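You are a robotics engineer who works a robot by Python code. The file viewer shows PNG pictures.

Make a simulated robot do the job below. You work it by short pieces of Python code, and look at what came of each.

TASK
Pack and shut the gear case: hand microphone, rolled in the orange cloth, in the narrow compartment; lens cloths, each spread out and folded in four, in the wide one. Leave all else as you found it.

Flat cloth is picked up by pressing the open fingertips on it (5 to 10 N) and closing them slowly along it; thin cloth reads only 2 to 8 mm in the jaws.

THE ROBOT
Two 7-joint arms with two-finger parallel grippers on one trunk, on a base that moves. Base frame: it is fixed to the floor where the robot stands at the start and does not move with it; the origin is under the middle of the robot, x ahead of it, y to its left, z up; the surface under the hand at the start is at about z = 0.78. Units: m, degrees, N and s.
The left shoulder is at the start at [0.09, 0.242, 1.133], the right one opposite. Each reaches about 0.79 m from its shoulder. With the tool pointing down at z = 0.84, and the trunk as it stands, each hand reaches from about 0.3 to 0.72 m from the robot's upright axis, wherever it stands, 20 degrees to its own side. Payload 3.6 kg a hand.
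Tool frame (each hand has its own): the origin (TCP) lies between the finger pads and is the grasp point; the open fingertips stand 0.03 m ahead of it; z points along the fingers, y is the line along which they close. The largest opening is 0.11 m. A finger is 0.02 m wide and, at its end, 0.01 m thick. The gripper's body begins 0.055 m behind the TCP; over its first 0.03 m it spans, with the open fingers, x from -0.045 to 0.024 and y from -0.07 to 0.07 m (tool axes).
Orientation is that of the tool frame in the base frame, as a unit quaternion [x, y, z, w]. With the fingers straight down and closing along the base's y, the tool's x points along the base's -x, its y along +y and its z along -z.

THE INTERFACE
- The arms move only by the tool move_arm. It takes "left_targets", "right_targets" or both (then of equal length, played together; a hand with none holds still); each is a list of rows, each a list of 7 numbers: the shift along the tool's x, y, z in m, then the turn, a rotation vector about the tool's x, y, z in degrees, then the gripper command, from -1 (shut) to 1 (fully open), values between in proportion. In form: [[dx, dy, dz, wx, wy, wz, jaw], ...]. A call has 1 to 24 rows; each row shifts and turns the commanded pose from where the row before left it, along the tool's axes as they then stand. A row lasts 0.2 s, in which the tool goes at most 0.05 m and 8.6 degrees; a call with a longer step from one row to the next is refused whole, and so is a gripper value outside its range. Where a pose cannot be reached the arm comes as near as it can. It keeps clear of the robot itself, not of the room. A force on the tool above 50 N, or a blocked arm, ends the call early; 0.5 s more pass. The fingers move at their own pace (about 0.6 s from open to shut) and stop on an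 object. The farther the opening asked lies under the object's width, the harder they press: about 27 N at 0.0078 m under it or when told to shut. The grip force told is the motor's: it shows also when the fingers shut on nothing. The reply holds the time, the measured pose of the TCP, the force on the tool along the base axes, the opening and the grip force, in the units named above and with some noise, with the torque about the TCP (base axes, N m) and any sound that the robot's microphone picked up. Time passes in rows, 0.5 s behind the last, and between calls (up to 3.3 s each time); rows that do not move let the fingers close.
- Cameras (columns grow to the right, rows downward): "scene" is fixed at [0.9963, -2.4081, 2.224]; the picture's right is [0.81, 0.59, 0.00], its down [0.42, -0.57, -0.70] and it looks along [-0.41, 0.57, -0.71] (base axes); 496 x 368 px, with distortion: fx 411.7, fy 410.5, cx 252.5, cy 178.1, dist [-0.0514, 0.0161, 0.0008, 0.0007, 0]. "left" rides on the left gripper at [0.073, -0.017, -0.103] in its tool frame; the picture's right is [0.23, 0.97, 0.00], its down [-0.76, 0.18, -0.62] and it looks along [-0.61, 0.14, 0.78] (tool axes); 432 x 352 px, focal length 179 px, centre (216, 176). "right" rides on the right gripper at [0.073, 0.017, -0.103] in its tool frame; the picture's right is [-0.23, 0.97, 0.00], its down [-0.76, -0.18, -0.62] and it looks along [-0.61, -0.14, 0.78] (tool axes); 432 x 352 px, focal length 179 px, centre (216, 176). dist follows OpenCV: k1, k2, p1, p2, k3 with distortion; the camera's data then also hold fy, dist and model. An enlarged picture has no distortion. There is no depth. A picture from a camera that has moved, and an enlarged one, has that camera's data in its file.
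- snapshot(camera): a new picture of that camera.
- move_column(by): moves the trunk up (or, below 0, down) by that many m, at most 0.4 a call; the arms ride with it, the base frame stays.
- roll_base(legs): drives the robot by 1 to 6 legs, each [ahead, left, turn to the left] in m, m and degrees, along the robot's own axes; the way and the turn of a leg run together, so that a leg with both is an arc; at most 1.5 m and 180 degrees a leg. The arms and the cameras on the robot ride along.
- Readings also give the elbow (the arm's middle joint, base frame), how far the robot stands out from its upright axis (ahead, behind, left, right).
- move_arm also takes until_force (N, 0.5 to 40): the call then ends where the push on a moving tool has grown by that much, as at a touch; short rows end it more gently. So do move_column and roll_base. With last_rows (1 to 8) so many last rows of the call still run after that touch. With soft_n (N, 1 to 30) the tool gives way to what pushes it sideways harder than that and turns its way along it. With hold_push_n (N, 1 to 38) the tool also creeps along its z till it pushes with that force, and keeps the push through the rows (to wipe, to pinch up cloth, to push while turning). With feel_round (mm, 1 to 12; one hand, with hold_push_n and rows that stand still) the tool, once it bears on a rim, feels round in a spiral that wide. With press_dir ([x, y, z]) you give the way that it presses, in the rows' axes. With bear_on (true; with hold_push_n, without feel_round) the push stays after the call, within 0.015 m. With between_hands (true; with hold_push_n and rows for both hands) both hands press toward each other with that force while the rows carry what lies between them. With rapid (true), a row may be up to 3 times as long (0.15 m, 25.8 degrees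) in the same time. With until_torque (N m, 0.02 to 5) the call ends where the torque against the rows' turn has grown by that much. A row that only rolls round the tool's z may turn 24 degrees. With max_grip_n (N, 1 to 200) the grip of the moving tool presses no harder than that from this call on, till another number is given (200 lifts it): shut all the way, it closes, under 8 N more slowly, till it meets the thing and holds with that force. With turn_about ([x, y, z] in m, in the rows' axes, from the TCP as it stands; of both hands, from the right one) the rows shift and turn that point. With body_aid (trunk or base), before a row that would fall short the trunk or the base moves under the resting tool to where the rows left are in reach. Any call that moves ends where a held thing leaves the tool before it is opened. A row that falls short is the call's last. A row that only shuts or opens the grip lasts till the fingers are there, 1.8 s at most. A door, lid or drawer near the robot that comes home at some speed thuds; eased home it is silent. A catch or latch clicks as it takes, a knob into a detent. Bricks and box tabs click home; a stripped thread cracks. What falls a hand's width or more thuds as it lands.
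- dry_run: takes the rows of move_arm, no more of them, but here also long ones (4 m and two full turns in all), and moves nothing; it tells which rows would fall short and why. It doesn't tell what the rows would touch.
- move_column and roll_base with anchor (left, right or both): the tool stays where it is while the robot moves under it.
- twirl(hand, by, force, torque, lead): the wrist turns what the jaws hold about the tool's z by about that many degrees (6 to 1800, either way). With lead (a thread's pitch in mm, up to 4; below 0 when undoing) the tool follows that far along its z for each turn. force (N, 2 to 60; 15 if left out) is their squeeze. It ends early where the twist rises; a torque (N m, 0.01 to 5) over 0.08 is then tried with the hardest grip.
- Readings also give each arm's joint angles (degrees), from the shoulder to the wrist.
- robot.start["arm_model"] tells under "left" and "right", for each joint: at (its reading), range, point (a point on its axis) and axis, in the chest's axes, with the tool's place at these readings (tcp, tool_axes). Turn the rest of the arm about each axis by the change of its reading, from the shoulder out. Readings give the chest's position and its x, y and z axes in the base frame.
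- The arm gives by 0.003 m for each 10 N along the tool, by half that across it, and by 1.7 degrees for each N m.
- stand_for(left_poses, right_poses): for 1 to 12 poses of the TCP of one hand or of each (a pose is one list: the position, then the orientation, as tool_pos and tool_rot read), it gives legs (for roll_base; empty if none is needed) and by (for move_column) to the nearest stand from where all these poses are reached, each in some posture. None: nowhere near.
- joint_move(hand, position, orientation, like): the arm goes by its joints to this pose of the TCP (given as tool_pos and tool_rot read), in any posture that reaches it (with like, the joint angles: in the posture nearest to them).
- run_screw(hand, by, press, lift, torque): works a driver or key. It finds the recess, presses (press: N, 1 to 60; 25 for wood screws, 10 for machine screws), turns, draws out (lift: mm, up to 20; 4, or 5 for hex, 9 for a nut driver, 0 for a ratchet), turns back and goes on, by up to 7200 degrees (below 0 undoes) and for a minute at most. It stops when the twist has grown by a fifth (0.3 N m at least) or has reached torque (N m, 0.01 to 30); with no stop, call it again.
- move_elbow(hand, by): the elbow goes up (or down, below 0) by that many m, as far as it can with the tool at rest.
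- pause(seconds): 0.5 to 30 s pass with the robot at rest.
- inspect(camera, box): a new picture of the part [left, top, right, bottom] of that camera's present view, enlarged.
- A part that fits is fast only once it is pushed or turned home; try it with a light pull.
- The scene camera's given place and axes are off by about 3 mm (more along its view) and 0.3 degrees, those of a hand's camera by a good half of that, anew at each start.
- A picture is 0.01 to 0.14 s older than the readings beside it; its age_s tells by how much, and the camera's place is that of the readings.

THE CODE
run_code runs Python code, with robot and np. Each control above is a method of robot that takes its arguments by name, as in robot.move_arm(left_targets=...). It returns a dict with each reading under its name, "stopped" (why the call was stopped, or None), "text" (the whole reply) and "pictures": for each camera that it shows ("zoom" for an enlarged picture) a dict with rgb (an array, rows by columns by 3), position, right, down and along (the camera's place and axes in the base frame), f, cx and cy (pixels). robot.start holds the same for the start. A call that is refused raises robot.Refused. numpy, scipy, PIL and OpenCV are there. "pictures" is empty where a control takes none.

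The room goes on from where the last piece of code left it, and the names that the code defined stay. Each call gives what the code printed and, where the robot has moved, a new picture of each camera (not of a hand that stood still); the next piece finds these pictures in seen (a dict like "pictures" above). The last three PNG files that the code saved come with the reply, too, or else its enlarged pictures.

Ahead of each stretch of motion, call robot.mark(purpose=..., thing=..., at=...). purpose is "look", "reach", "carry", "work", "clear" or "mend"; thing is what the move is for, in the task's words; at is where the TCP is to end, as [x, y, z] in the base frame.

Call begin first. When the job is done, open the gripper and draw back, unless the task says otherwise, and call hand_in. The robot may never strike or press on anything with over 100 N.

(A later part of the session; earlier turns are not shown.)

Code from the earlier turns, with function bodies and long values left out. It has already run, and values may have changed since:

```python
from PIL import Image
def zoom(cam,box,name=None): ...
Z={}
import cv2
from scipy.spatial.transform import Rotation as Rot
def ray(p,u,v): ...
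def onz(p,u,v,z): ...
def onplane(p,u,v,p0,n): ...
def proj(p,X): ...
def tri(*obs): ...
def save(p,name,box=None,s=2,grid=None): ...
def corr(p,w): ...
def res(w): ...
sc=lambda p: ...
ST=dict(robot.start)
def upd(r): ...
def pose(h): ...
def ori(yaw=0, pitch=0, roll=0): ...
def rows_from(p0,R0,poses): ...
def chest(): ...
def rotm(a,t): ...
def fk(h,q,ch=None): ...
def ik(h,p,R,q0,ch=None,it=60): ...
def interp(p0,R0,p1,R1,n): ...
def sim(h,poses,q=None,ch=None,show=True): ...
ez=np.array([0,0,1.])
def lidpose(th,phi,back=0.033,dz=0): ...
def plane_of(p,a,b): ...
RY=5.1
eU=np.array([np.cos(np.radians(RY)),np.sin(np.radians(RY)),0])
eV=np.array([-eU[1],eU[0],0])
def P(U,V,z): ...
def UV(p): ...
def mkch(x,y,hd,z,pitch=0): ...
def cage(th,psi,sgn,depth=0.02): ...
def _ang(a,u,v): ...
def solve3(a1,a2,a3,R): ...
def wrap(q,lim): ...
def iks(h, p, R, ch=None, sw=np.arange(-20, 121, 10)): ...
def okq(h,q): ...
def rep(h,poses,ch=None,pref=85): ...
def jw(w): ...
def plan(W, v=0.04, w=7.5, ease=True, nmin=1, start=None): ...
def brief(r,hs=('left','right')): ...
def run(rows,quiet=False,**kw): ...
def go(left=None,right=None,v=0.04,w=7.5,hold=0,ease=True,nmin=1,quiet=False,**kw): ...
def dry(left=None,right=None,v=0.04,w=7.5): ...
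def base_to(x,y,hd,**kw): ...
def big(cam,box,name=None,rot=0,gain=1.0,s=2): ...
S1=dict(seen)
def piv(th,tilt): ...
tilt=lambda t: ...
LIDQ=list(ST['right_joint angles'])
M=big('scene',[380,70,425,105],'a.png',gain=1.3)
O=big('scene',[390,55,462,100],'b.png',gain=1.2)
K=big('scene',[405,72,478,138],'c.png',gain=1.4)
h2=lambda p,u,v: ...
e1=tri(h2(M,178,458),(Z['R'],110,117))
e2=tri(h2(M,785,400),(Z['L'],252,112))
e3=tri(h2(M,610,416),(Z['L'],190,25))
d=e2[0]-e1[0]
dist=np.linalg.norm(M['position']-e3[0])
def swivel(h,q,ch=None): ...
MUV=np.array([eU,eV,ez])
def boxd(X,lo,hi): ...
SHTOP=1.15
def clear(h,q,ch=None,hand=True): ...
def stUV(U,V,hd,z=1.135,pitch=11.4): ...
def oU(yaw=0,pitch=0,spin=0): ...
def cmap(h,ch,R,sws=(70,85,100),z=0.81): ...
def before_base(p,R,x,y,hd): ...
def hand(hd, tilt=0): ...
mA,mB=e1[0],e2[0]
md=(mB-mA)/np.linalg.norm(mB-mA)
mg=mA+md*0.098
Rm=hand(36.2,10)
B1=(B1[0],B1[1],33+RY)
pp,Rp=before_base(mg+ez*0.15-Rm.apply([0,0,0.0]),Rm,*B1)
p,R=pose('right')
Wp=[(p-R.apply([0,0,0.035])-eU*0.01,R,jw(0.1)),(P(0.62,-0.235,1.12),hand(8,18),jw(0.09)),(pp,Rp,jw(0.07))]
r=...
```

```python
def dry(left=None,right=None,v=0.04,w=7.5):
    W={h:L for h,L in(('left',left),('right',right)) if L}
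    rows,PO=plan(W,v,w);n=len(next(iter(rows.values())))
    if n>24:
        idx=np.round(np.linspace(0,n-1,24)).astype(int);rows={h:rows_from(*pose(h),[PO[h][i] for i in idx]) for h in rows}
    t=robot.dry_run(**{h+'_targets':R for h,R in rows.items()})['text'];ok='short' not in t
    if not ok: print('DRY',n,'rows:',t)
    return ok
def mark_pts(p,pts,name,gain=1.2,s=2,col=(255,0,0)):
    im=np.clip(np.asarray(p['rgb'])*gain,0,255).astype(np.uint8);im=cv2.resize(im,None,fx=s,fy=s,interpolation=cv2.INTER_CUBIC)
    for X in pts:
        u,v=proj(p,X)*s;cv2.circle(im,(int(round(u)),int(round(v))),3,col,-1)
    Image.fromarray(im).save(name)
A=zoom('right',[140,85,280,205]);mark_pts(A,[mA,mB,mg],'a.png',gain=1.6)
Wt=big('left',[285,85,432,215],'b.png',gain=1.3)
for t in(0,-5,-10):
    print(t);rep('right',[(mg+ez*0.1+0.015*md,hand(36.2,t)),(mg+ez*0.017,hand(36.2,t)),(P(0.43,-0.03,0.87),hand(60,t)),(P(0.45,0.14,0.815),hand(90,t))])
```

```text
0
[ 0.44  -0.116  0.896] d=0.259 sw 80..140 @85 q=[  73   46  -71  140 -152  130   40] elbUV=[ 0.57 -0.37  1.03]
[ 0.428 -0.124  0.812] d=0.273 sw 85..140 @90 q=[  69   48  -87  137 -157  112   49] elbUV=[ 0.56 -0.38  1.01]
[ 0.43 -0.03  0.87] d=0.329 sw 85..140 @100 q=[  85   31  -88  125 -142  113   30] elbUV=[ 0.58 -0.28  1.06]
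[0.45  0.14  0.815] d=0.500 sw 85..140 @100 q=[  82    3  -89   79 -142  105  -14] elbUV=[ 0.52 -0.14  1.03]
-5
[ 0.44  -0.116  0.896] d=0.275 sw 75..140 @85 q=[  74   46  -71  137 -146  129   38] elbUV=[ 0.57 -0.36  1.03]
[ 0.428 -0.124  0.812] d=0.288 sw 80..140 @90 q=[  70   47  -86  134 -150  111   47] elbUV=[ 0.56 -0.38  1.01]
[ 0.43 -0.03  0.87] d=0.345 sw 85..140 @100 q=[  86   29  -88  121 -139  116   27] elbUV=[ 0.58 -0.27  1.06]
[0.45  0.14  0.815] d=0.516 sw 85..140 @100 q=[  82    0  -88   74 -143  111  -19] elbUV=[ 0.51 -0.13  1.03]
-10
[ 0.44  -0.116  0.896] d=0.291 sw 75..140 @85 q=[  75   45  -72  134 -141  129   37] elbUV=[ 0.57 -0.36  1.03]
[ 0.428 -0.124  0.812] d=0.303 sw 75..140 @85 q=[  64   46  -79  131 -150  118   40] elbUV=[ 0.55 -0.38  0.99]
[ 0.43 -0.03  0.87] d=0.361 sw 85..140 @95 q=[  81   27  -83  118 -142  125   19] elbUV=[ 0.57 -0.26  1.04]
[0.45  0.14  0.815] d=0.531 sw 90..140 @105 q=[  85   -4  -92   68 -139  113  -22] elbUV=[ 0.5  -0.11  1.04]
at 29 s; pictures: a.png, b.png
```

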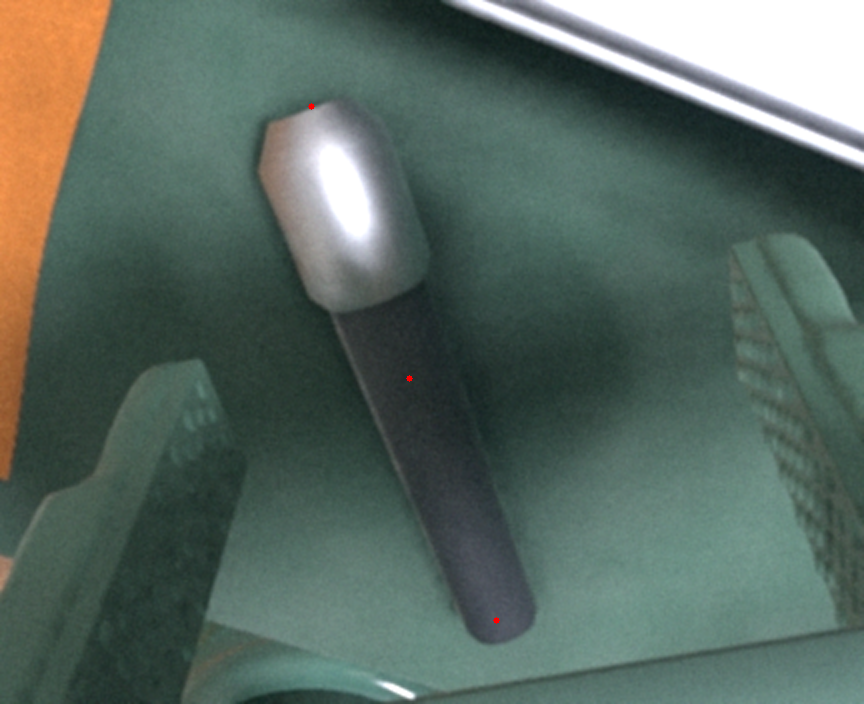

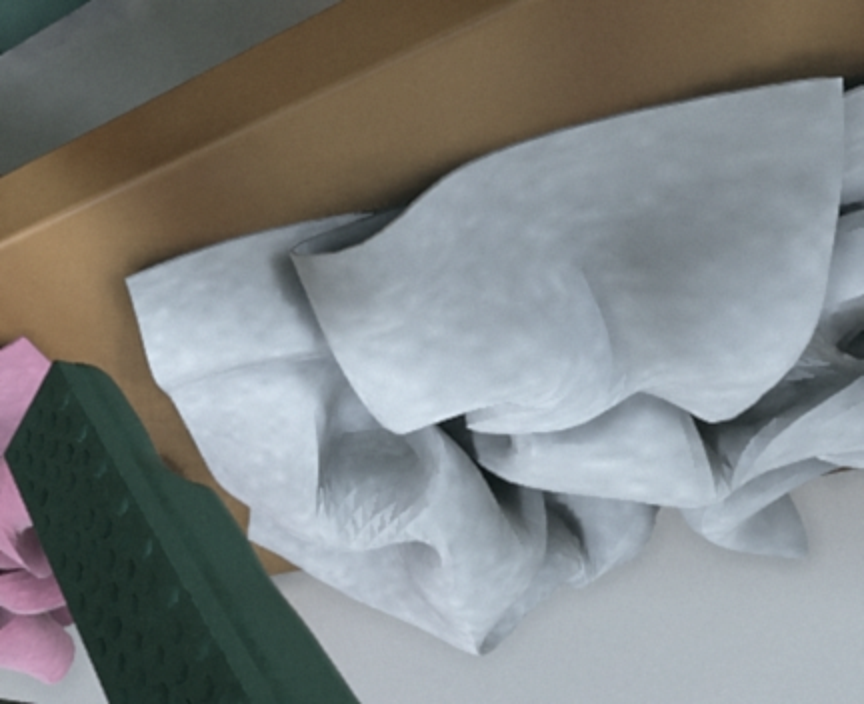

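```python
def handpts(h,p,R,w=0.11):
    s=-1 if h=='left' else 1
    L=[[x,y*(w/2+0.012),z] for x in(-0.01,0.01) for y in(-1,1) for z in(0.03,0,-0.03)]
    L+=[[x,y,z] for x in(-0.045,0.024) for y in(-0.07,0,0.07) for z in(-0.055,-0.085)]
    L+=[[0.073+x,s*0.017+y,-0.103+z] for x in(-0.018,0.022) for y in(-0.018,0.018) for z in(-0.025,0.012)]
    L+=[[-0.066,y,z] for y in(-0.025,0.025) for z in(-0.075,-0.125)]
    return np.array(p)+R.apply(np.array(L))
def hclear(h,p,R,w=0.11):
    X=handpts(h,p,R,w)@MUV.T
    sh=boxd(X,[0.30,0.297,1.075],[0.93,0.51,1.095]).min()
    walls=[([0.535,-0.42,0.77],[0.539,-0.073,0.887]),([0.808,-0.42,0.77],[0.815,-0.073,0.887]),([0.535,-0.077,0.77],[0.815,-0.073,0.887]),([0.535,-0.42,0.77],[0.815,-0.416,0.887]),([0.709,-0.42,0.77],[0.716,-0.073,0.846])]
    cs=min(boxd(X,*b).min() for b in walls)
    a=np.radians(8);m=(X[:,1]>-0.43)&(X[:,1]<-0.06)&(X[:,2]>0.885)&(X[:,2]<1.19)
    lid=((0.812-X[m,0])*np.cos(a)+(X[m,2]-0.885)*np.sin(a)).min() if m.any() else 9
    return sh,cs,lid,(X[12:,2].min()-0.775),0.5-X[:,1].max()
def check(left=None,right=None,v=0.04,w=7.5,sws=(65,80,95,110,125),ch=None,start=None,verbose=False):
    W={h:L for h,L in(('left',left),('right',right)) if L}
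    rows,PO=plan(W,v,w,start=start)
    for h in PO:
        best={s:9 for s in sws};hc=[];none=[]
        for i,(p,R,j) in enumerate(PO[h]):
            d,res=iks(h,p,R,ch,sws);a={r[0]:r for r in res if okq(h,r[1])}
            if not a: none.append(i)
            for k in a: best[k]=min(best[k],clear(h,a[k][1],ch,hand=False))
            hc.append(hclear(h,p,R,(j+1)*0.055))
            if verbose: print(i,np.round(UV(p),3),'d%.3f'%d,{k:round(clear(h,a[k][1],ch,hand=False),2) for k in a},np.round(hc[-1],2))
        print(h,len(PO[h]),'rows; arm',{k:round(x,3) for k,x in best.items() if x<9},'hand shelf/case/lid/table/wall',np.round(np.min(hc,0),3),'noIK',none)
    if len(PO)==2:
        dm=min(np.linalg.norm(handpts('left',a[0],a[1],(a[2]+1)*.055)[:,None]-handpts('right',b[0],b[1],(b[2]+1)*.055)[None],axis=-1).min() for a,b in zip(PO['left'],PO['right']));print('hands apart',round(dm,3))
Rm=hand(36.2,-5)
Rw=[(mg+ez*0.15+0.04*md,hand(36.2,0),jw(0.07)),(mg+ez*0.085+0.012*md,Rm,jw(0.07)),(mg+ez*0.0175,Rm,jw(0.065))]
Lw=[(P(0.44,0.14,1.10),oU(10,25,-50),0.3),(P(0.385,0.15,1.0),oU(0,30,-120),-0.1),(P(0.335,0.21,0.91),hand(0,35),jw(0.035))]
check(Lw,Rw,w=8.4,verbose=False);print(dry(Lw,Rw,w=8.4))
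```

```text
left 27 rows; arm {65: np.float64(0.045), 80: np.float64(0.008), 95: np.float64(0.028), 110: np.float64(0.034), 125: np.float64(0.052)} hand shelf/case/lid/table/wall [0.047 0.247 9.    0.154 0.219] noIK []
right 27 rows; arm {80: np.float64(0.35), 95: np.float64(0.35), 110: np.float64(0.35), 125: np.float64(0.35)} hand shelf/case/lid/table/wall [0.33  0.009 0.271 0.09  0.53 ] noIK []
hands apart 0.132
True
at 29 s; pictures: scene
```

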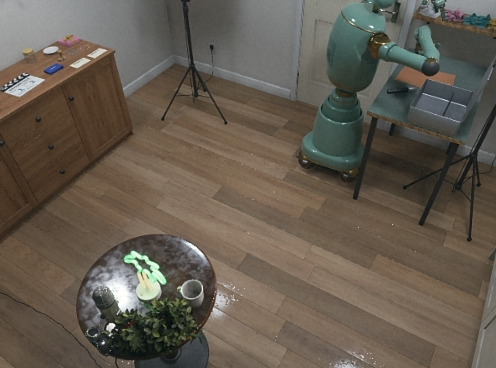

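```python
mg=mA+md*0.094
Rm=hand(36.2,-1)
Rw=[(mg+ez*0.16+0.035*md,hand(36.2,0),jw(0.07)),(mg+ez*0.09+0.004*md,Rm,jw(0.07)),(mg+ez*0.0175,Rm,jw(0.065))]
Lw=[(P(0.42,0.13,1.11),oU(10,25,-55),0.3),(P(0.35,0.14,1.0),oU(0,30,-125),-0.1),(P(0.325,0.21,0.91),hand(0,35),jw(0.035))]
check(Lw,Rw,w=8.4)
if dry(Lw,Rw,w=8.4):
    r=go(Lw,Rw,w=8.4)
    print('swivel',swivel('left',ST['left_joint angles']),clear('left',ST['left_joint angles']))
    if not r['stopped'] and 'short' not in r['text']:
        r=run({'right':[[0,0,0,0,0,0,-1]]},max_grip_n=22)
```

```text
left 27 rows; arm {65: np.float64(0.073), 80: np.float64(0.039), 95: np.float64(0.024), 110: np.float64(0.034), 125: np.float64(0.052)} hand shelf/case/lid/table/wall [0.052 0.256 9.    0.154 0.219] noIK [20, 21, 22, 23, 24, 25]
right 27 rows; arm {80: np.float64(0.358), 95: np.float64(0.358), 110: np.float64(0.358), 125: np.float64(0.358)} hand shelf/case/lid/table/wall [0.334 0.019 0.272 0.092 0.535] noIK []
hands apart 0.13
DRY 27 rows: left hand would fall short: row 19, 20, 21, 22, 23, 24 (row 19: joint 4 at its end (1 is at the shoulder); short by 0.008 m and 4.0 degrees; another posture of the arm reaches the last pose; with body_aid the robot looks for a place from which the rows are in reach)
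at 29 s; pictures: scene
```

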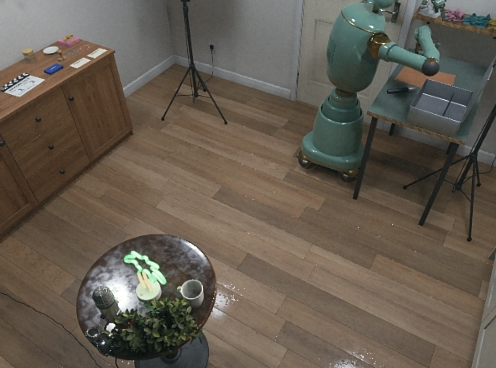

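```python
Lw=[(P(0.42,0.13,1.11),oU(10,22,-55),0.3),(P(0.365,0.15,1.0),oU(0,22,-125),-0.1),(P(0.33,0.21,0.90),hand(0,28),jw(0.035))]
check(Lw,Rw,w=8.4)
if dry(Lw,Rw,w=8.4):
    r=go(Lw,Rw,w=8.4)
    print('swivel',swivel('left',ST['left_joint angles']),clear('left',ST['left_joint angles']))
    if not r['stopped'] and 'short' not in r['text']:
        r=run({'right':[[0,0,0,0,0,0,-1]]},max_grip_n=22)
```

```text
left 27 rows; arm {65: np.float64(0.055), 80: np.float64(0.025), 95: np.float64(0.024), 110: np.float64(0.035), 125: np.float64(0.053)} hand shelf/case/lid/table/wall [0.049 0.255 9.    0.152 0.219] noIK []
right 27 rows; arm {80: np.float64(0.358), 95: np.float64(0.358), 110: np.float64(0.358), 125: np.float64(0.358)} hand shelf/case/lid/table/wall [0.334 0.019 0.272 0.092 0.535] noIK []
hands apart 0.13
  > left joints allow a turn about the tool's z of: [60.0, -280.0]
  > right joints allow a turn about the tool's z of: [130.0, -270.0]
  left UV [0.3299 0.2099 0.9002] F [-0.1, -0.7, -0.2] w 0.0353 g 0.0 q [  32   34  -26  140   91 -132 -110] elbUV [0.024 0.295 0.894]
  right UV [ 0.4251 -0.1255  0.813 ] F [-0.4, 0.3, 0.1] w 0.065 g 0.1 q [  77   47  -96  138 -151  105   56] elbUV [ 0.569 -0.373  1.035]
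swivel 44.08206411780493 0.05388980491808924
  > right joints allow a turn about the tool's z of: [130.0, -270.0]
  right UV [ 0.4245 -0.126   0.8129] F [-0.6, -0.8, 0.7] w 0.0398 g 14.9 q [  77   47  -96  138 -151  105   56] elbUV [ 0.569 -0.373  1.035]
at 36 s; pictures: scene, right, left
```

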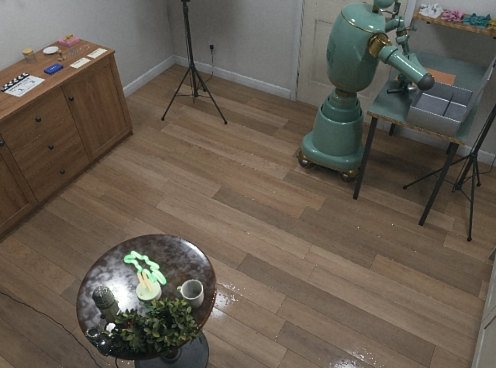

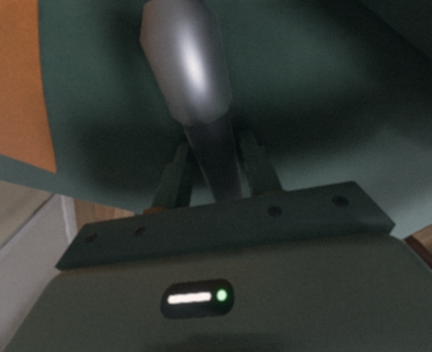

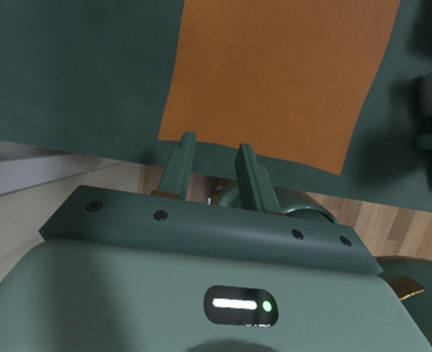

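```python
tgt=P(0.45,0.139,0.813);Rt=hand(90,-1)
robot.mark(purpose="carry",thing="hand microphone",at=list(tgt))
p,R=pose('right')
Rw=[(p+ez*0.02,R,-1),(P(0.425,-0.05,0.85),hand(52,-1),-1),(P(0.445,0.11,0.845),hand(86,-1),-1),(tgt+ez*0.009,Rt,-1)]
check(right=Rw)
if dry(right=Rw):
    r=go(right=Rw,v=0.035,hold=2)
    A=big('left',[130,0,432,200],'a.png')
```

```text
right 10 rows; arm {95: np.float64(0.119), 110: np.float64(0.119), 125: np.float64(0.119)} hand shelf/case/lid/table/wall [0.135 0.037 0.292 0.102 0.264] noIK []
  > right joints allow a turn about the tool's z of: [200.0, -170.0]
  right UV [0.4515 0.1393 0.8229] F [-0.1, 0.0, -2.3] w 0.0395 g 21.8 q [  90    2  -98   79 -128   96   -8] elbUV [ 0.526 -0.133  1.068]
at 39 s; pictures: scene, right, a.png
```

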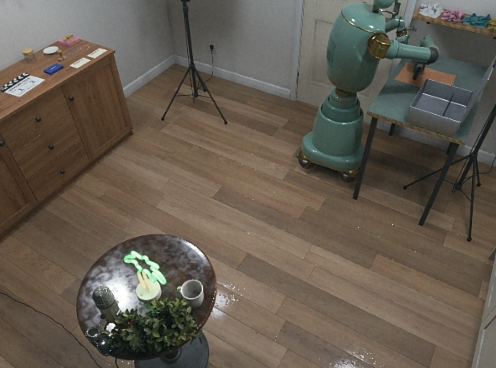

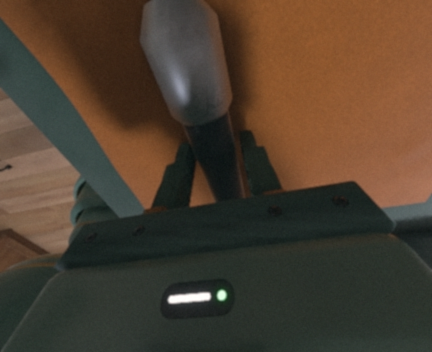

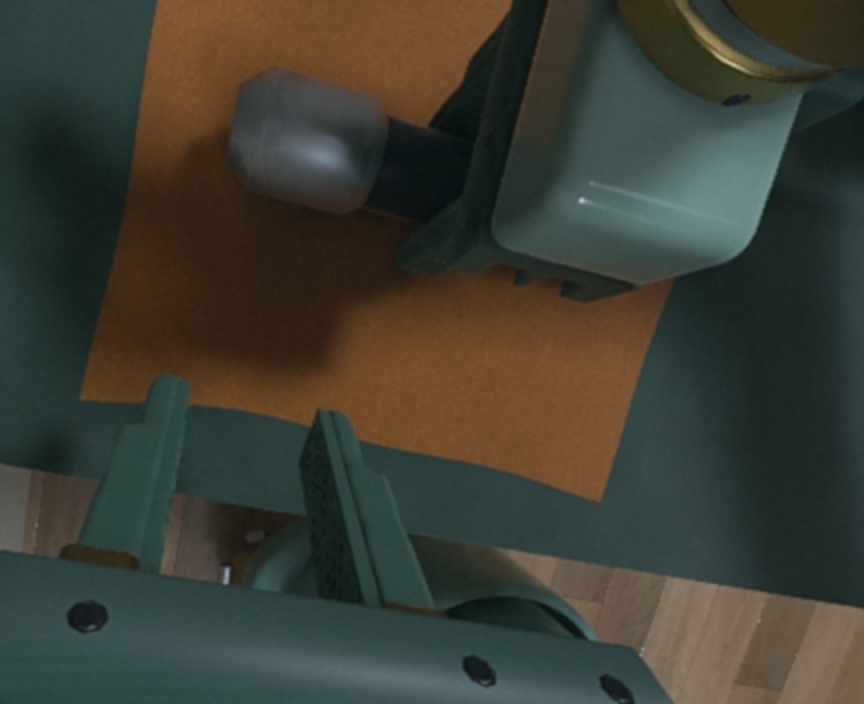

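```python
print('head tip',UV(onz(*h2(A,238,122),0.808)),'edge',[UV(onz(*h2(A,u,v),0.777)) for u,v in[(81,400),(220,408),(400,452),(500,468),(601,501)]])
print('head d',np.linalg.norm(onz(*h2(A,290,68),0.808)-onz(*h2(A,255,195),0.808)))
tgt=P(0.457,0.139,0.809)
r=go(right=[(tgt+ez*0.008,Rt,-1),(tgt,Rt,-1)],v=0.005,until_force=2.5)
r=run({'right':[[0,0,0,0,0,0,jw(0.056)]]},max_grip_n=200)
A=big('left',[130,0,432,200],'a.png')
```

```text
head tip [0.4517 0.2284 0.808 ] edge [array([0.3357, 0.2766, 0.777 ]), array([0.3452, 0.2126, 0.777 ]), array([0.3421, 0.1189, 0.777 ]), array([0.3445, 0.0634, 0.777 ]), array([0.3382, 0.0008, 0.777 ])]
head d 0.046237776842104804
STOPPED: stopped in row 5 (right hand): the force on the tool changed by as much as was asked; the commanded pose now lies on the row's line, as far along as the tool got
  > right joints allow a turn about the tool's z of: [200.0, -170.0]
  > stopped in row 5 (right hand): the force on the tool changed by as much as was asked; the commanded pose now lies on the row's line, as far along as the tool got
  right UV [0.4571 0.1392 0.8123] F [-0.2, -0.3, -1.1] w 0.0395 g 21.2 q [  90    2  -98   77 -128   96   -9] elbUV [ 0.524 -0.132  1.064]
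  > right joints allow a turn about the tool's z of: [200.0, -170.0]
  right UV [0.4569 0.1383 0.8128] F [-0.2, 0.0, -0.1] w 0.0554 g 0.0 q [  90    2  -98   77 -128   96   -9] elbUV [ 0.525 -0.133  1.064]
at 42 s; pictures: scene, right, a.png
```

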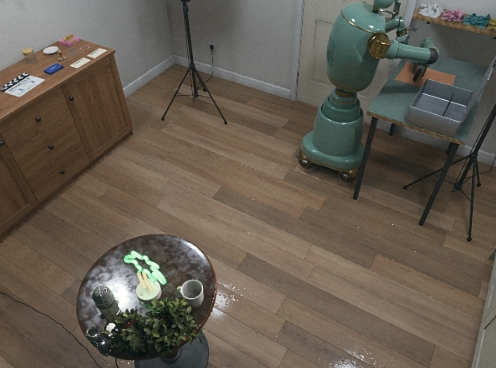

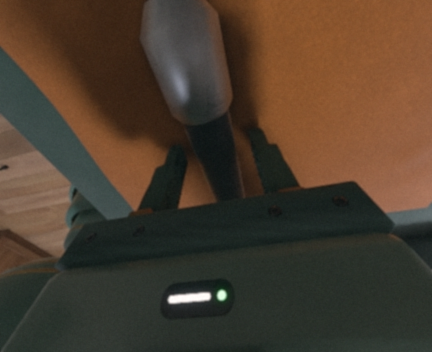

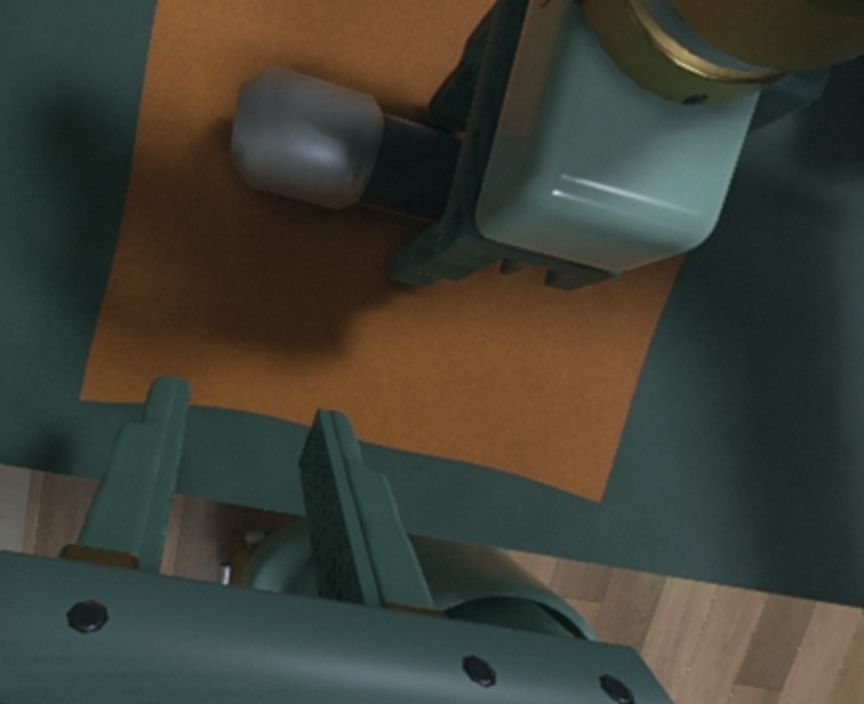

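```python
def tip_pose(X,R,dz=0):
    # TCP such that the lowest edge of the fingertips is at X
    xs=R.apply([1,0,0])[2];off=[0 if abs(xs)<0.03 else -0.009*np.sign(xs),0,0.03]
    return np.array(X)+ez*dz-R.apply(off)
RL=hand(0,15);RR=hand(0,0)
gL=P(0.353,0.226,0.777);gR=P(0.355,0.048,0.777)
p,R=pose('right')
Rw=[(p+ez*0.04,R,jw(0.056)),(P(0.41,0.08,0.865),hand(50,0),jw(0.04)),(tip_pose(gR,RR,0.03),hand(8,0),jw(0.032)),(tip_pose(gR,RR,0.005),RR,jw(0.032))]
Lw=[(None,None,jw(0.032)),(P(0.335,0.22,0.885),hand(0,24),jw(0.032)),(tip_pose(gL,RL,0.03),hand(0,17),jw(0.032)),(tip_pose(gL,RL,0.005),RL,jw(0.032))]
check(Lw,Rw,sws=(50,65,80,95,110,125));print(dry(Lw,Rw))
rep('right',[Rw[-1],(P(0.44,0.06,0.89),hand(0,-10)),(P(0.5,0.06,0.85),hand(0,-25))])
for t in(0,-10,-20):
    d,res=iks('left',P(0.49,0.21,0.86),hand(0,t),None,np.arange(50,130,10));print(t,[(r[0],round(clear('left',r[1]),3)) for r in res if okq('left',r[1])])
```

```text
left 14 rows; arm {50: np.float64(0.033), 65: np.float64(0.033), 80: np.float64(0.03), 95: np.float64(0.024), 110: np.float64(0.018), 125: np.float64(0.01)} hand shelf/case/lid/table/wall [0.053 0.286 9.    0.08  0.204] noIK []
right 14 rows; arm {95: np.float64(0.111), 110: np.float64(0.111), 125: np.float64(0.111)} hand shelf/case/lid/table/wall [0.112 0.122 9.    0.092 0.264] noIK []
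hands apart 0.03
True
[0.355 0.048 0.812] d=0.391 sw 95..140 @110 q=[  85   10  -99  110 -141  102  104] elbUV=[ 0.54 -0.17  1.04]
[0.44 0.06 0.89] d=0.424 sw 75..140 @90 q=[  81   18  -76  102 -139  119   74] elbUV=[ 0.56 -0.21  1.03]
[0.5  0.06 0.85] d=0.492 sw 60..140 @85 q=[  79   21  -77   82 -122  111   56] elbUV=[ 0.56 -0.23  1.03]
0 [(np.int64(50), np.float64(0.04)), (np.int64(60), np.float64(0.035)), (np.int64(70), np.float64(0.021)), (np.int64(80), np.float64(0.002)), (np.int64(90), np.float64(-0.019)), (np.int64(100), np.float64(-0.037)), (np.int64(110), np.float64(-0.04)), (np.int64(120), np.float64(-0.025))]
-10 [(np.int64(60), np.float64(0.039)), (np.int64(70), np.float64(0.023)), (np.int64(80), np.float64(0.005)), (np.int64(90), np.float64(-0.013)), (np.int64(100), np.float64(-0.026)), (np.int64(110), np.float64(-0.028)), (np.int64(120), np.float64(-0.018))]
-20 [(np.int64(70), np.float64(0.031)), (np.int64(80), np.float64(0.015)), (np.int64(90), np.float64(0.002)), (np.int64(100), np.float64(-0.005)), (np.int64(110), np.float64(-0.006)), (np.int64(120), np.float64(-0.002))]
at 42 s; pictures: scene
```

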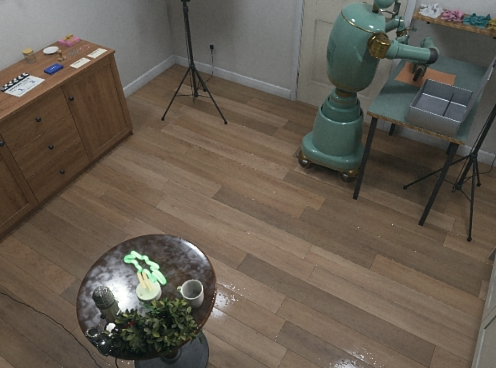

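```python
gL=P(0.353,0.233,0.777);gR=P(0.355,0.041,0.777)
Rw=[(p+ez*0.04,R,jw(0.056)),(P(0.41,0.08,0.865),hand(50,0),jw(0.04)),(tip_pose(gR,RR,0.03),hand(8,0),jw(0.032)),(tip_pose(gR,RR,0.005),RR,jw(0.032))]
Lw=[(None,None,jw(0.032)),(P(0.335,0.225,0.885),hand(0,24),jw(0.032)),(tip_pose(gL,RL,0.03),hand(0,17),jw(0.032)),(tip_pose(gL,RL,0.005),RL,jw(0.032))]
robot.mark(purpose="reach",thing="orange cloth",at=list(tip_pose(gR,RR)))
def pinch(shifts,w0,push=7,n=6,pre=5,**kw):
    # shifts: hand -> world shift of the TCP while the fingers close
    rows={}
    for h,s in shifts.items():
        _,R=pose(h);d=R.inv().apply(np.array(s,float))/n;w=w0[h] if isinstance(w0,dict) else w0
        rows[h]=[[0,0,0,0,0,0,jw(w)]]*pre+[[*map(float,d),0,0,0,jw(w*(1-(k+1)/n))] for k in range(n)]+[[0,0,0,0,0,0,-1]]*2
    return run(rows,hold_push_n=push,**kw)
if dry(Lw,Rw):
    r=go(Lw,Rw)
    if not r['stopped'] and 'short' not in r['text']:
        r=pinch({'left':-eV*0.012,'right':eV*0.012},0.032)
        A=big('left',[130,40,330,200],'a.png',gain=1.5);B=big('right',[110,50,310,210],'b.png',gain=1.5)
```

```text
> left joints allow a turn about the tool's z of: [50.0, -310.0]
  > right joints allow a turn about the tool's z of: [80.0, -300.0]
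  left UV [0.3543 0.2332 0.8133] F [-0.3, -0.3, -0.2] w 0.0325 g 0.2 q [  32   28  -31  120   84 -131 -121] elbUV [0.044 0.273 0.878]
  right UV [0.355  0.0407 0.8107] F [0.1, 0.2, 0.3] w 0.0325 g 0.1 q [  81   11  -96  112 -147  107  101] elbUV [ 0.54  -0.182  1.021]
  > left joints allow a turn about the tool's z of: [50.0, -250.0]
  > right joints allow a turn about the tool's z of: [80.0, -300.0]
  left UV [0.3558 0.2215 0.8089] F [-0.9, 1.9, 6.0] w 0.0067 g 5.1 q [  32   27  -32  120   82 -131 -120] elbUV [0.047 0.268 0.874]
  right UV [0.3543 0.0517 0.8099] F [0.3, -2.8, 5.9] w 0.0 g 20.3 q [  81   10  -96  109 -146  107  100] elbUV [ 0.536 -0.173  1.02 ]
at 48 s; pictures: scene, right, left, a.png, b.png
```

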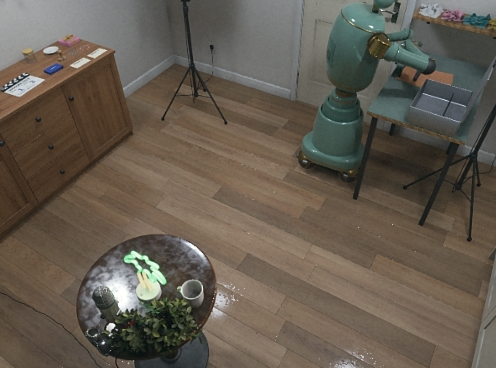

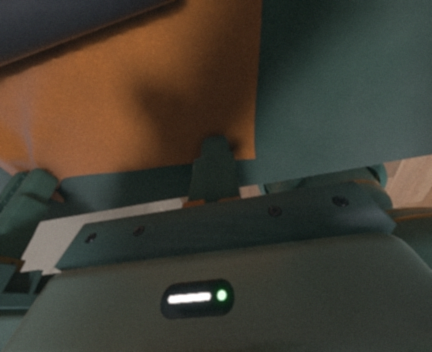

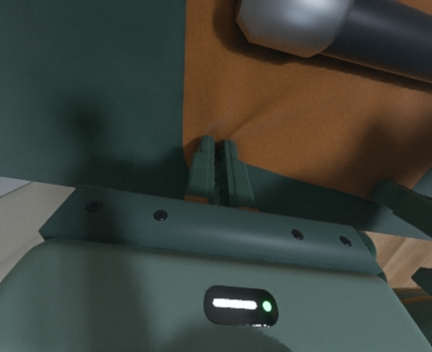

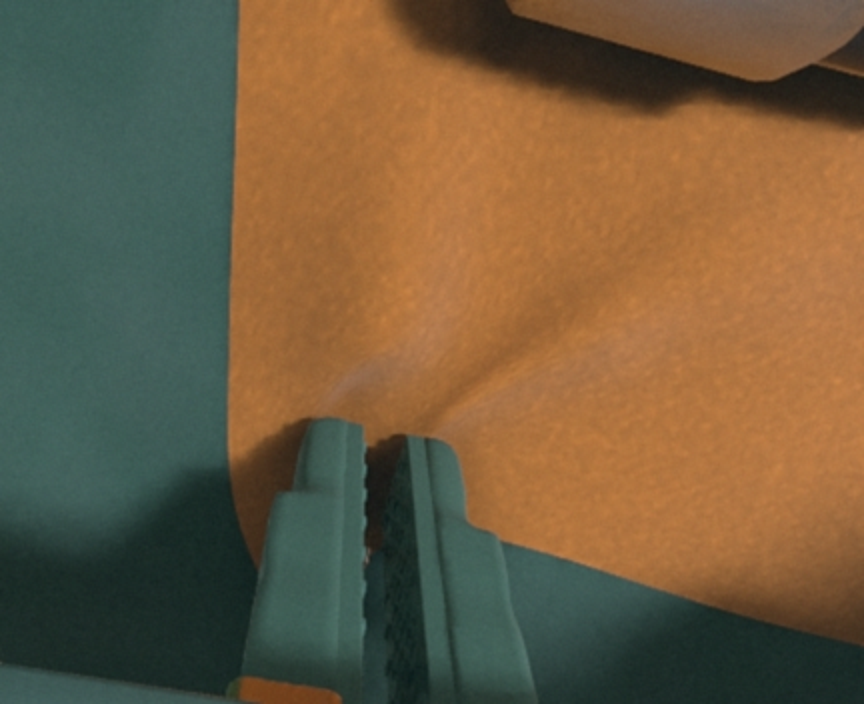

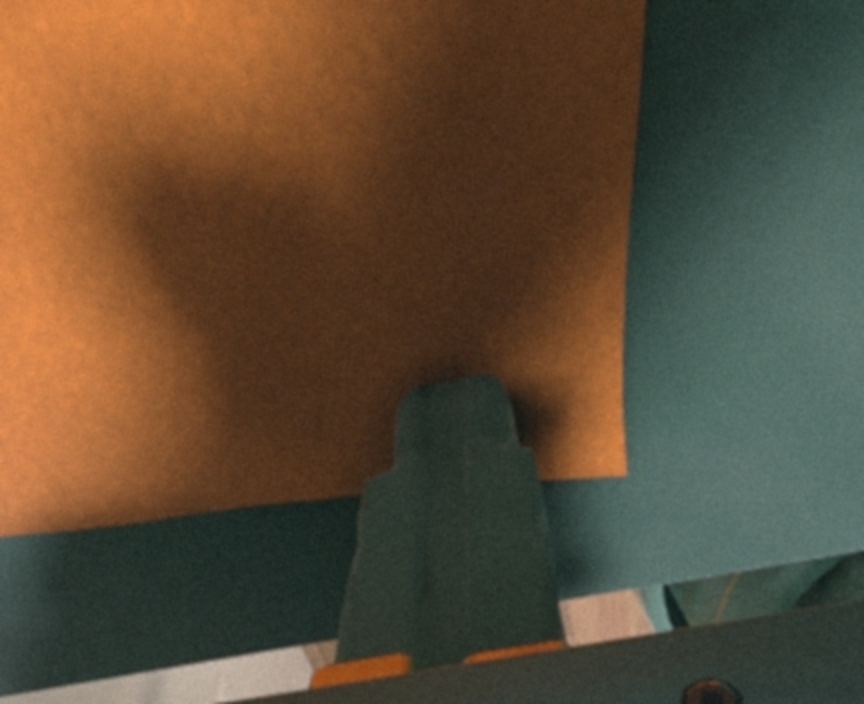

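```python
print('right corner',UV(onz(*h2(B,626,476),0.777)),[UV(onz(*h2(B,u,v),0.777)) for u,v in[(645,5),(630,250),(350,497),(5,537)]])
print('left',[UV(onz(*h2(A,u,v),0.777)) for u,v in[(240,5),(230,430),(255,565),(520,545),(860,642)]])
r=upd(robot.snapshot(camera='left'));print(r['text'])
A=big('left',[180,110,260,190],'a.png',gain=2.2)
Sc=big('scene',[385,55,465,105],'b.png',gain=1.3)
```

```text
right corner [0.3332 0.0207 0.777 ] [array([0.4138, 0.0105, 0.777 ]), array([0.3796, 0.0157, 0.777 ]), array([0.3412, 0.0788, 0.777 ]), array([0.3482, 0.1572, 0.777 ])]
left [array([0.4314, 0.2587, 0.777 ]), array([0.364 , 0.2503, 0.777 ]), array([0.3371, 0.2411, 0.777 ]), array([0.3526, 0.1874, 0.777 ]), array([0.3457, 0.1031, 0.777 ])]
taken
at 48 s; pictures: a.png, b.png
```

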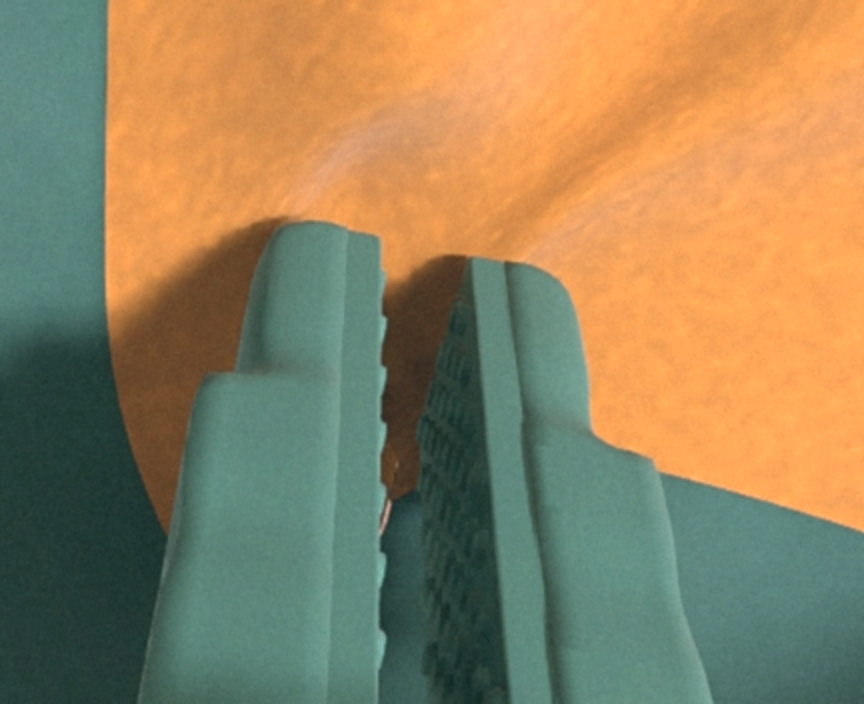

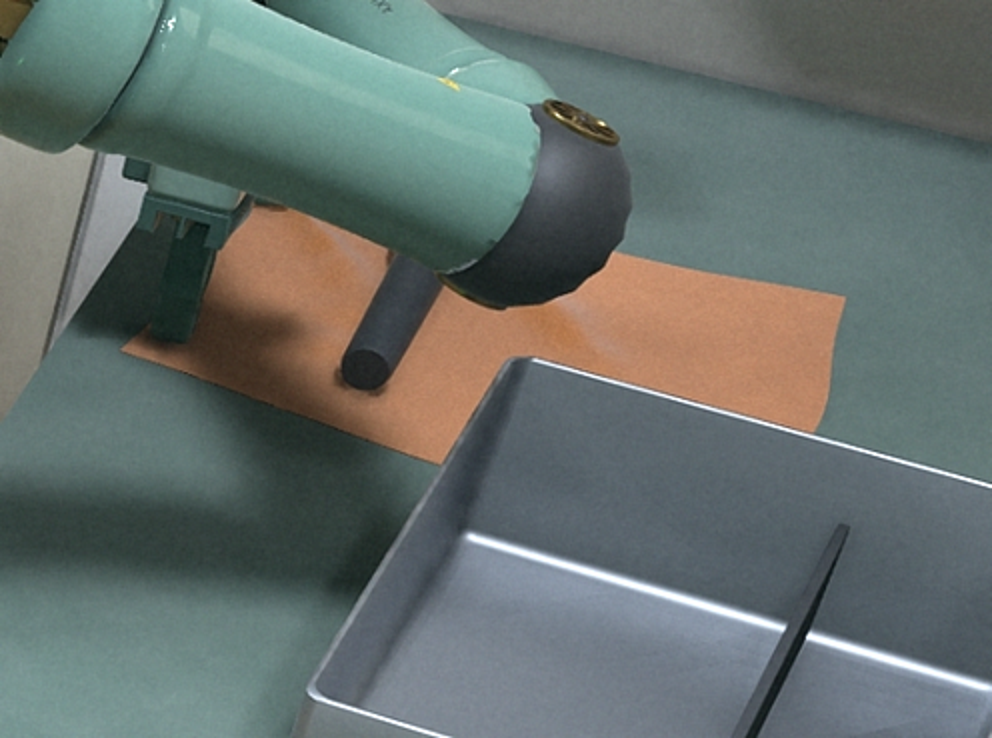

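```python
RR=hand(0,8);gR=P(0.351,0.054,0.779)
robot.mark(purpose="mend",thing="orange cloth",at=list(tip_pose(gR,RR)))
p,R=pose('right')
Rw=[(p+ez*0.009,R,-1),(tip_pose(gR,RR,0.011),RR,jw(0.052)),(tip_pose(gR,RR,0.004),RR,jw(0.052))]
if dry(right=Rw):
    r=go(right=Rw,v=0.006,w=4,hold=1)
    r=pinch({'right':eV*0.010},0.052,push=8,n=9,pre=4)
    print(r['left_gripper_width'],r['left_finger_force'],r['right_torque'])
    B=big('right',[110,50,310,210],'b.png',gain=1.6)
```

```text
> right joints allow a turn about the tool's z of: [80.0, -310.0]
  right UV [0.3557 0.0549 0.8109] F [0.2, -0.5, 1.9] w 0.0521 g 0.1 q [  89    5 -104  110 -145  105  109] elbUV [ 0.531 -0.144  1.057]
  > right joints allow a turn about the tool's z of: [80.0, -300.0]
  right UV [0.3566 0.0643 0.8109] F [0.4, -0.4, 6.1] w 0.0022 g 27.3 q [  89    3 -104  107 -144  104  108] elbUV [ 0.528 -0.138  1.057]
0.0067 5.0 [-0.01, 0.03, 0.04]
at 53 s; pictures: scene, right, b.png
```

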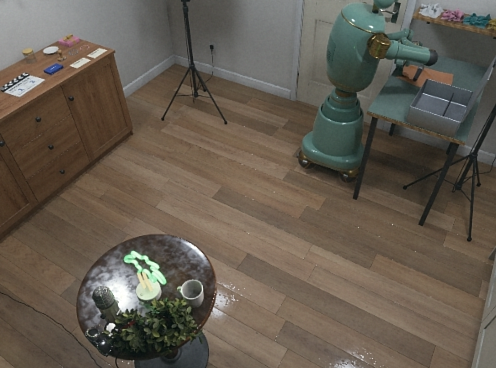

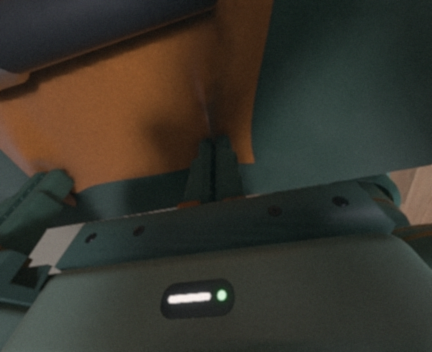

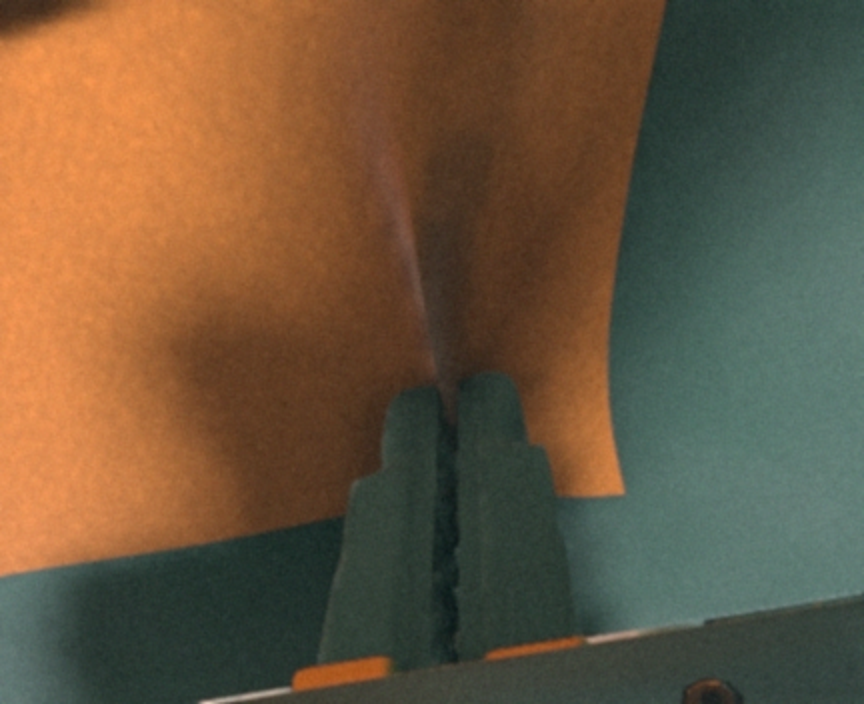

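```python
def at(X,R): return np.array(X)-R.apply([0,0,0.03])
robot.mark(purpose="work",thing="orange cloth",at=list(P(0.49,0.06,0.86)))
Lw=[(at(P(0.372,0.2215,0.81),hand(0,15)),hand(0,15),-1),(at(P(0.402,0.2215,0.838),hand(0,13)),hand(0,13),-1)]
Rw=[(at(P(0.372,0.064,0.81),hand(0,2)),hand(0,2),-1),(at(P(0.402,0.064,0.838),hand(0,-6)),hand(0,-6),-1)]
if dry(Lw,Rw):
    r=go(Lw,Rw,v=0.015,w=4)
    Sc=big('scene',[385,55,465,105],'b.png',gain=1.3)
```

```text
> left joints allow a turn about the tool's z of: [70.0, -280.0]
  > right joints allow a turn about the tool's z of: [100.0, -270.0]
  left UV [0.3955 0.2204 0.8644] F [-0.4, -2.8, -0.4] w 0.0017 g 27.1 q [  49   27  -40  115  100 -139 -105] elbUV [0.107 0.302 0.918]
  right UV [0.4053 0.065  0.8657] F [-1.1, 3.1, -0.2] w 0.0022 g 27.1 q [  90   15  -92  105 -128  102   92] elbUV [ 0.56  -0.191  1.072]
at 55 s; pictures: scene, right, left, b.png
```

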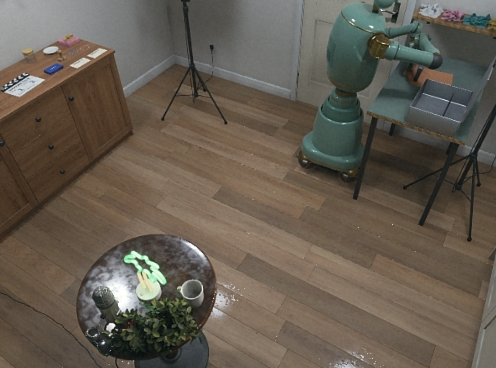

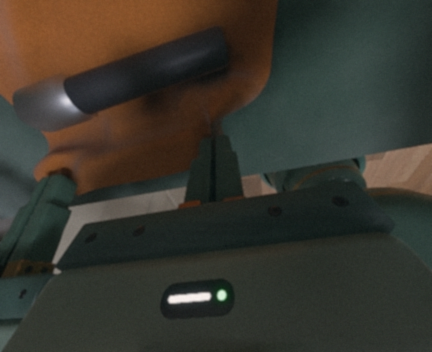

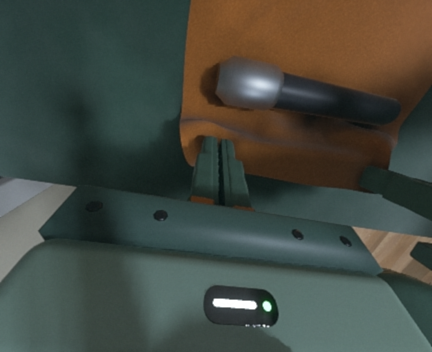

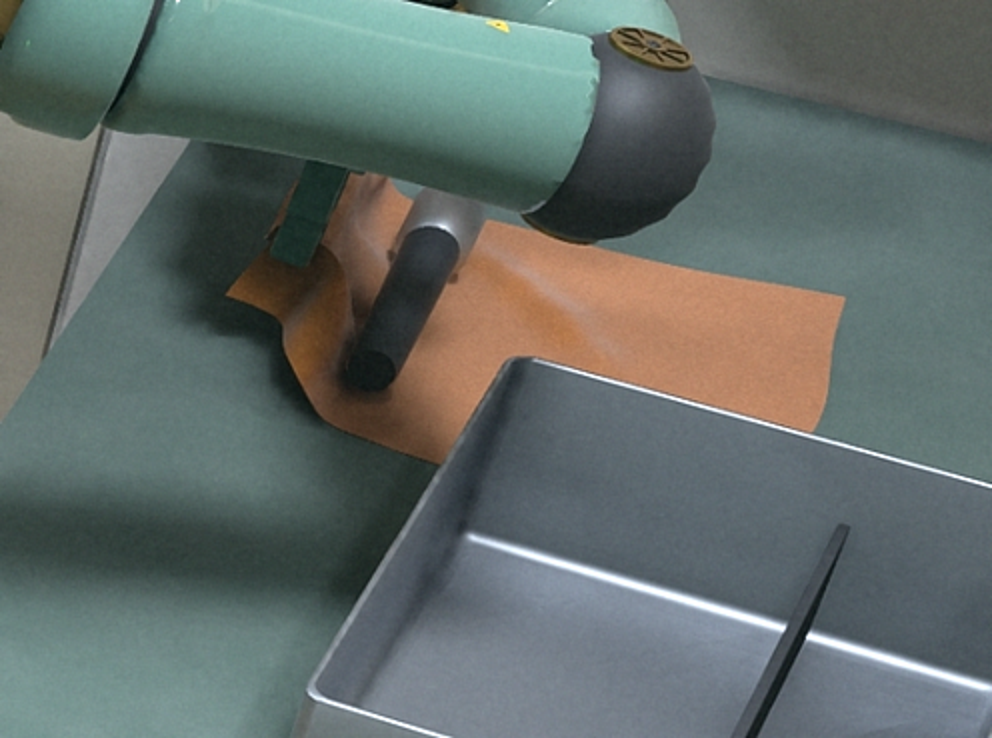

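```python
Lw=[(at(P(u,0.2205,z),hand(0,t)),hand(0,t),-1) for u,z,t in[(0.432,0.846,10),(0.465,0.840,7),(0.497,0.830,5)]]
Rw=[(at(P(u,0.066,z),hand(0,t)),hand(0,t),-1) for u,z,t in[(0.432,0.843,-14),(0.466,0.835,-22),(0.499,0.824,-28)]]
check(Lw,Rw,sws=(40,50,65,80,95))
if dry(Lw,Rw):
    r=go(Lw,Rw,v=0.014,w=4)
    print(swivel('left',ST['left_joint angles']),clear('left',ST['left_joint angles']))
    Sc=big('scene',[395,60,455,100],'b.png',gain=1.3)
    A=big('left',[130,50,432,220],'a.png',gain=1.5)
```

```text
left 5 rows; arm {40: np.float64(0.029), 50: np.float64(0.026), 65: np.float64(0.012), 80: np.float64(-0.01), 95: np.float64(-0.035)} hand shelf/case/lid/table/wall [0.071 0.226 9.    0.136 0.209] noIK []
right 5 rows; arm {65: np.float64(0.185), 80: np.float64(0.184), 95: np.float64(0.184)} hand shelf/case/lid/table/wall [0.195 0.069 9.    0.111 0.364] noIK []
hands apart 0.015
  > left joints allow a turn about the tool's z of: [60.0, -290.0]
  > right joints allow a turn about the tool's z of: [120.0, -220.0]
  left UV [0.494  0.2206 0.8604] F [-0.1, -3.6, -0.8] w 0.0017 g 27.0 q [  64   12  -47   83   97 -137 -114] elbUV [0.206 0.271 0.96 ]
  right UV [0.5132 0.0661 0.8507] F [-1.3, 3.9, -0.1] w 0.0022 g 27.0 q [  86   20  -87   76 -107  102   54] elbUV [ 0.567 -0.221  1.055]
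54.58693016359598 0.030196495152414224
at 57 s; pictures: scene, right, left, b.png, a.png
```

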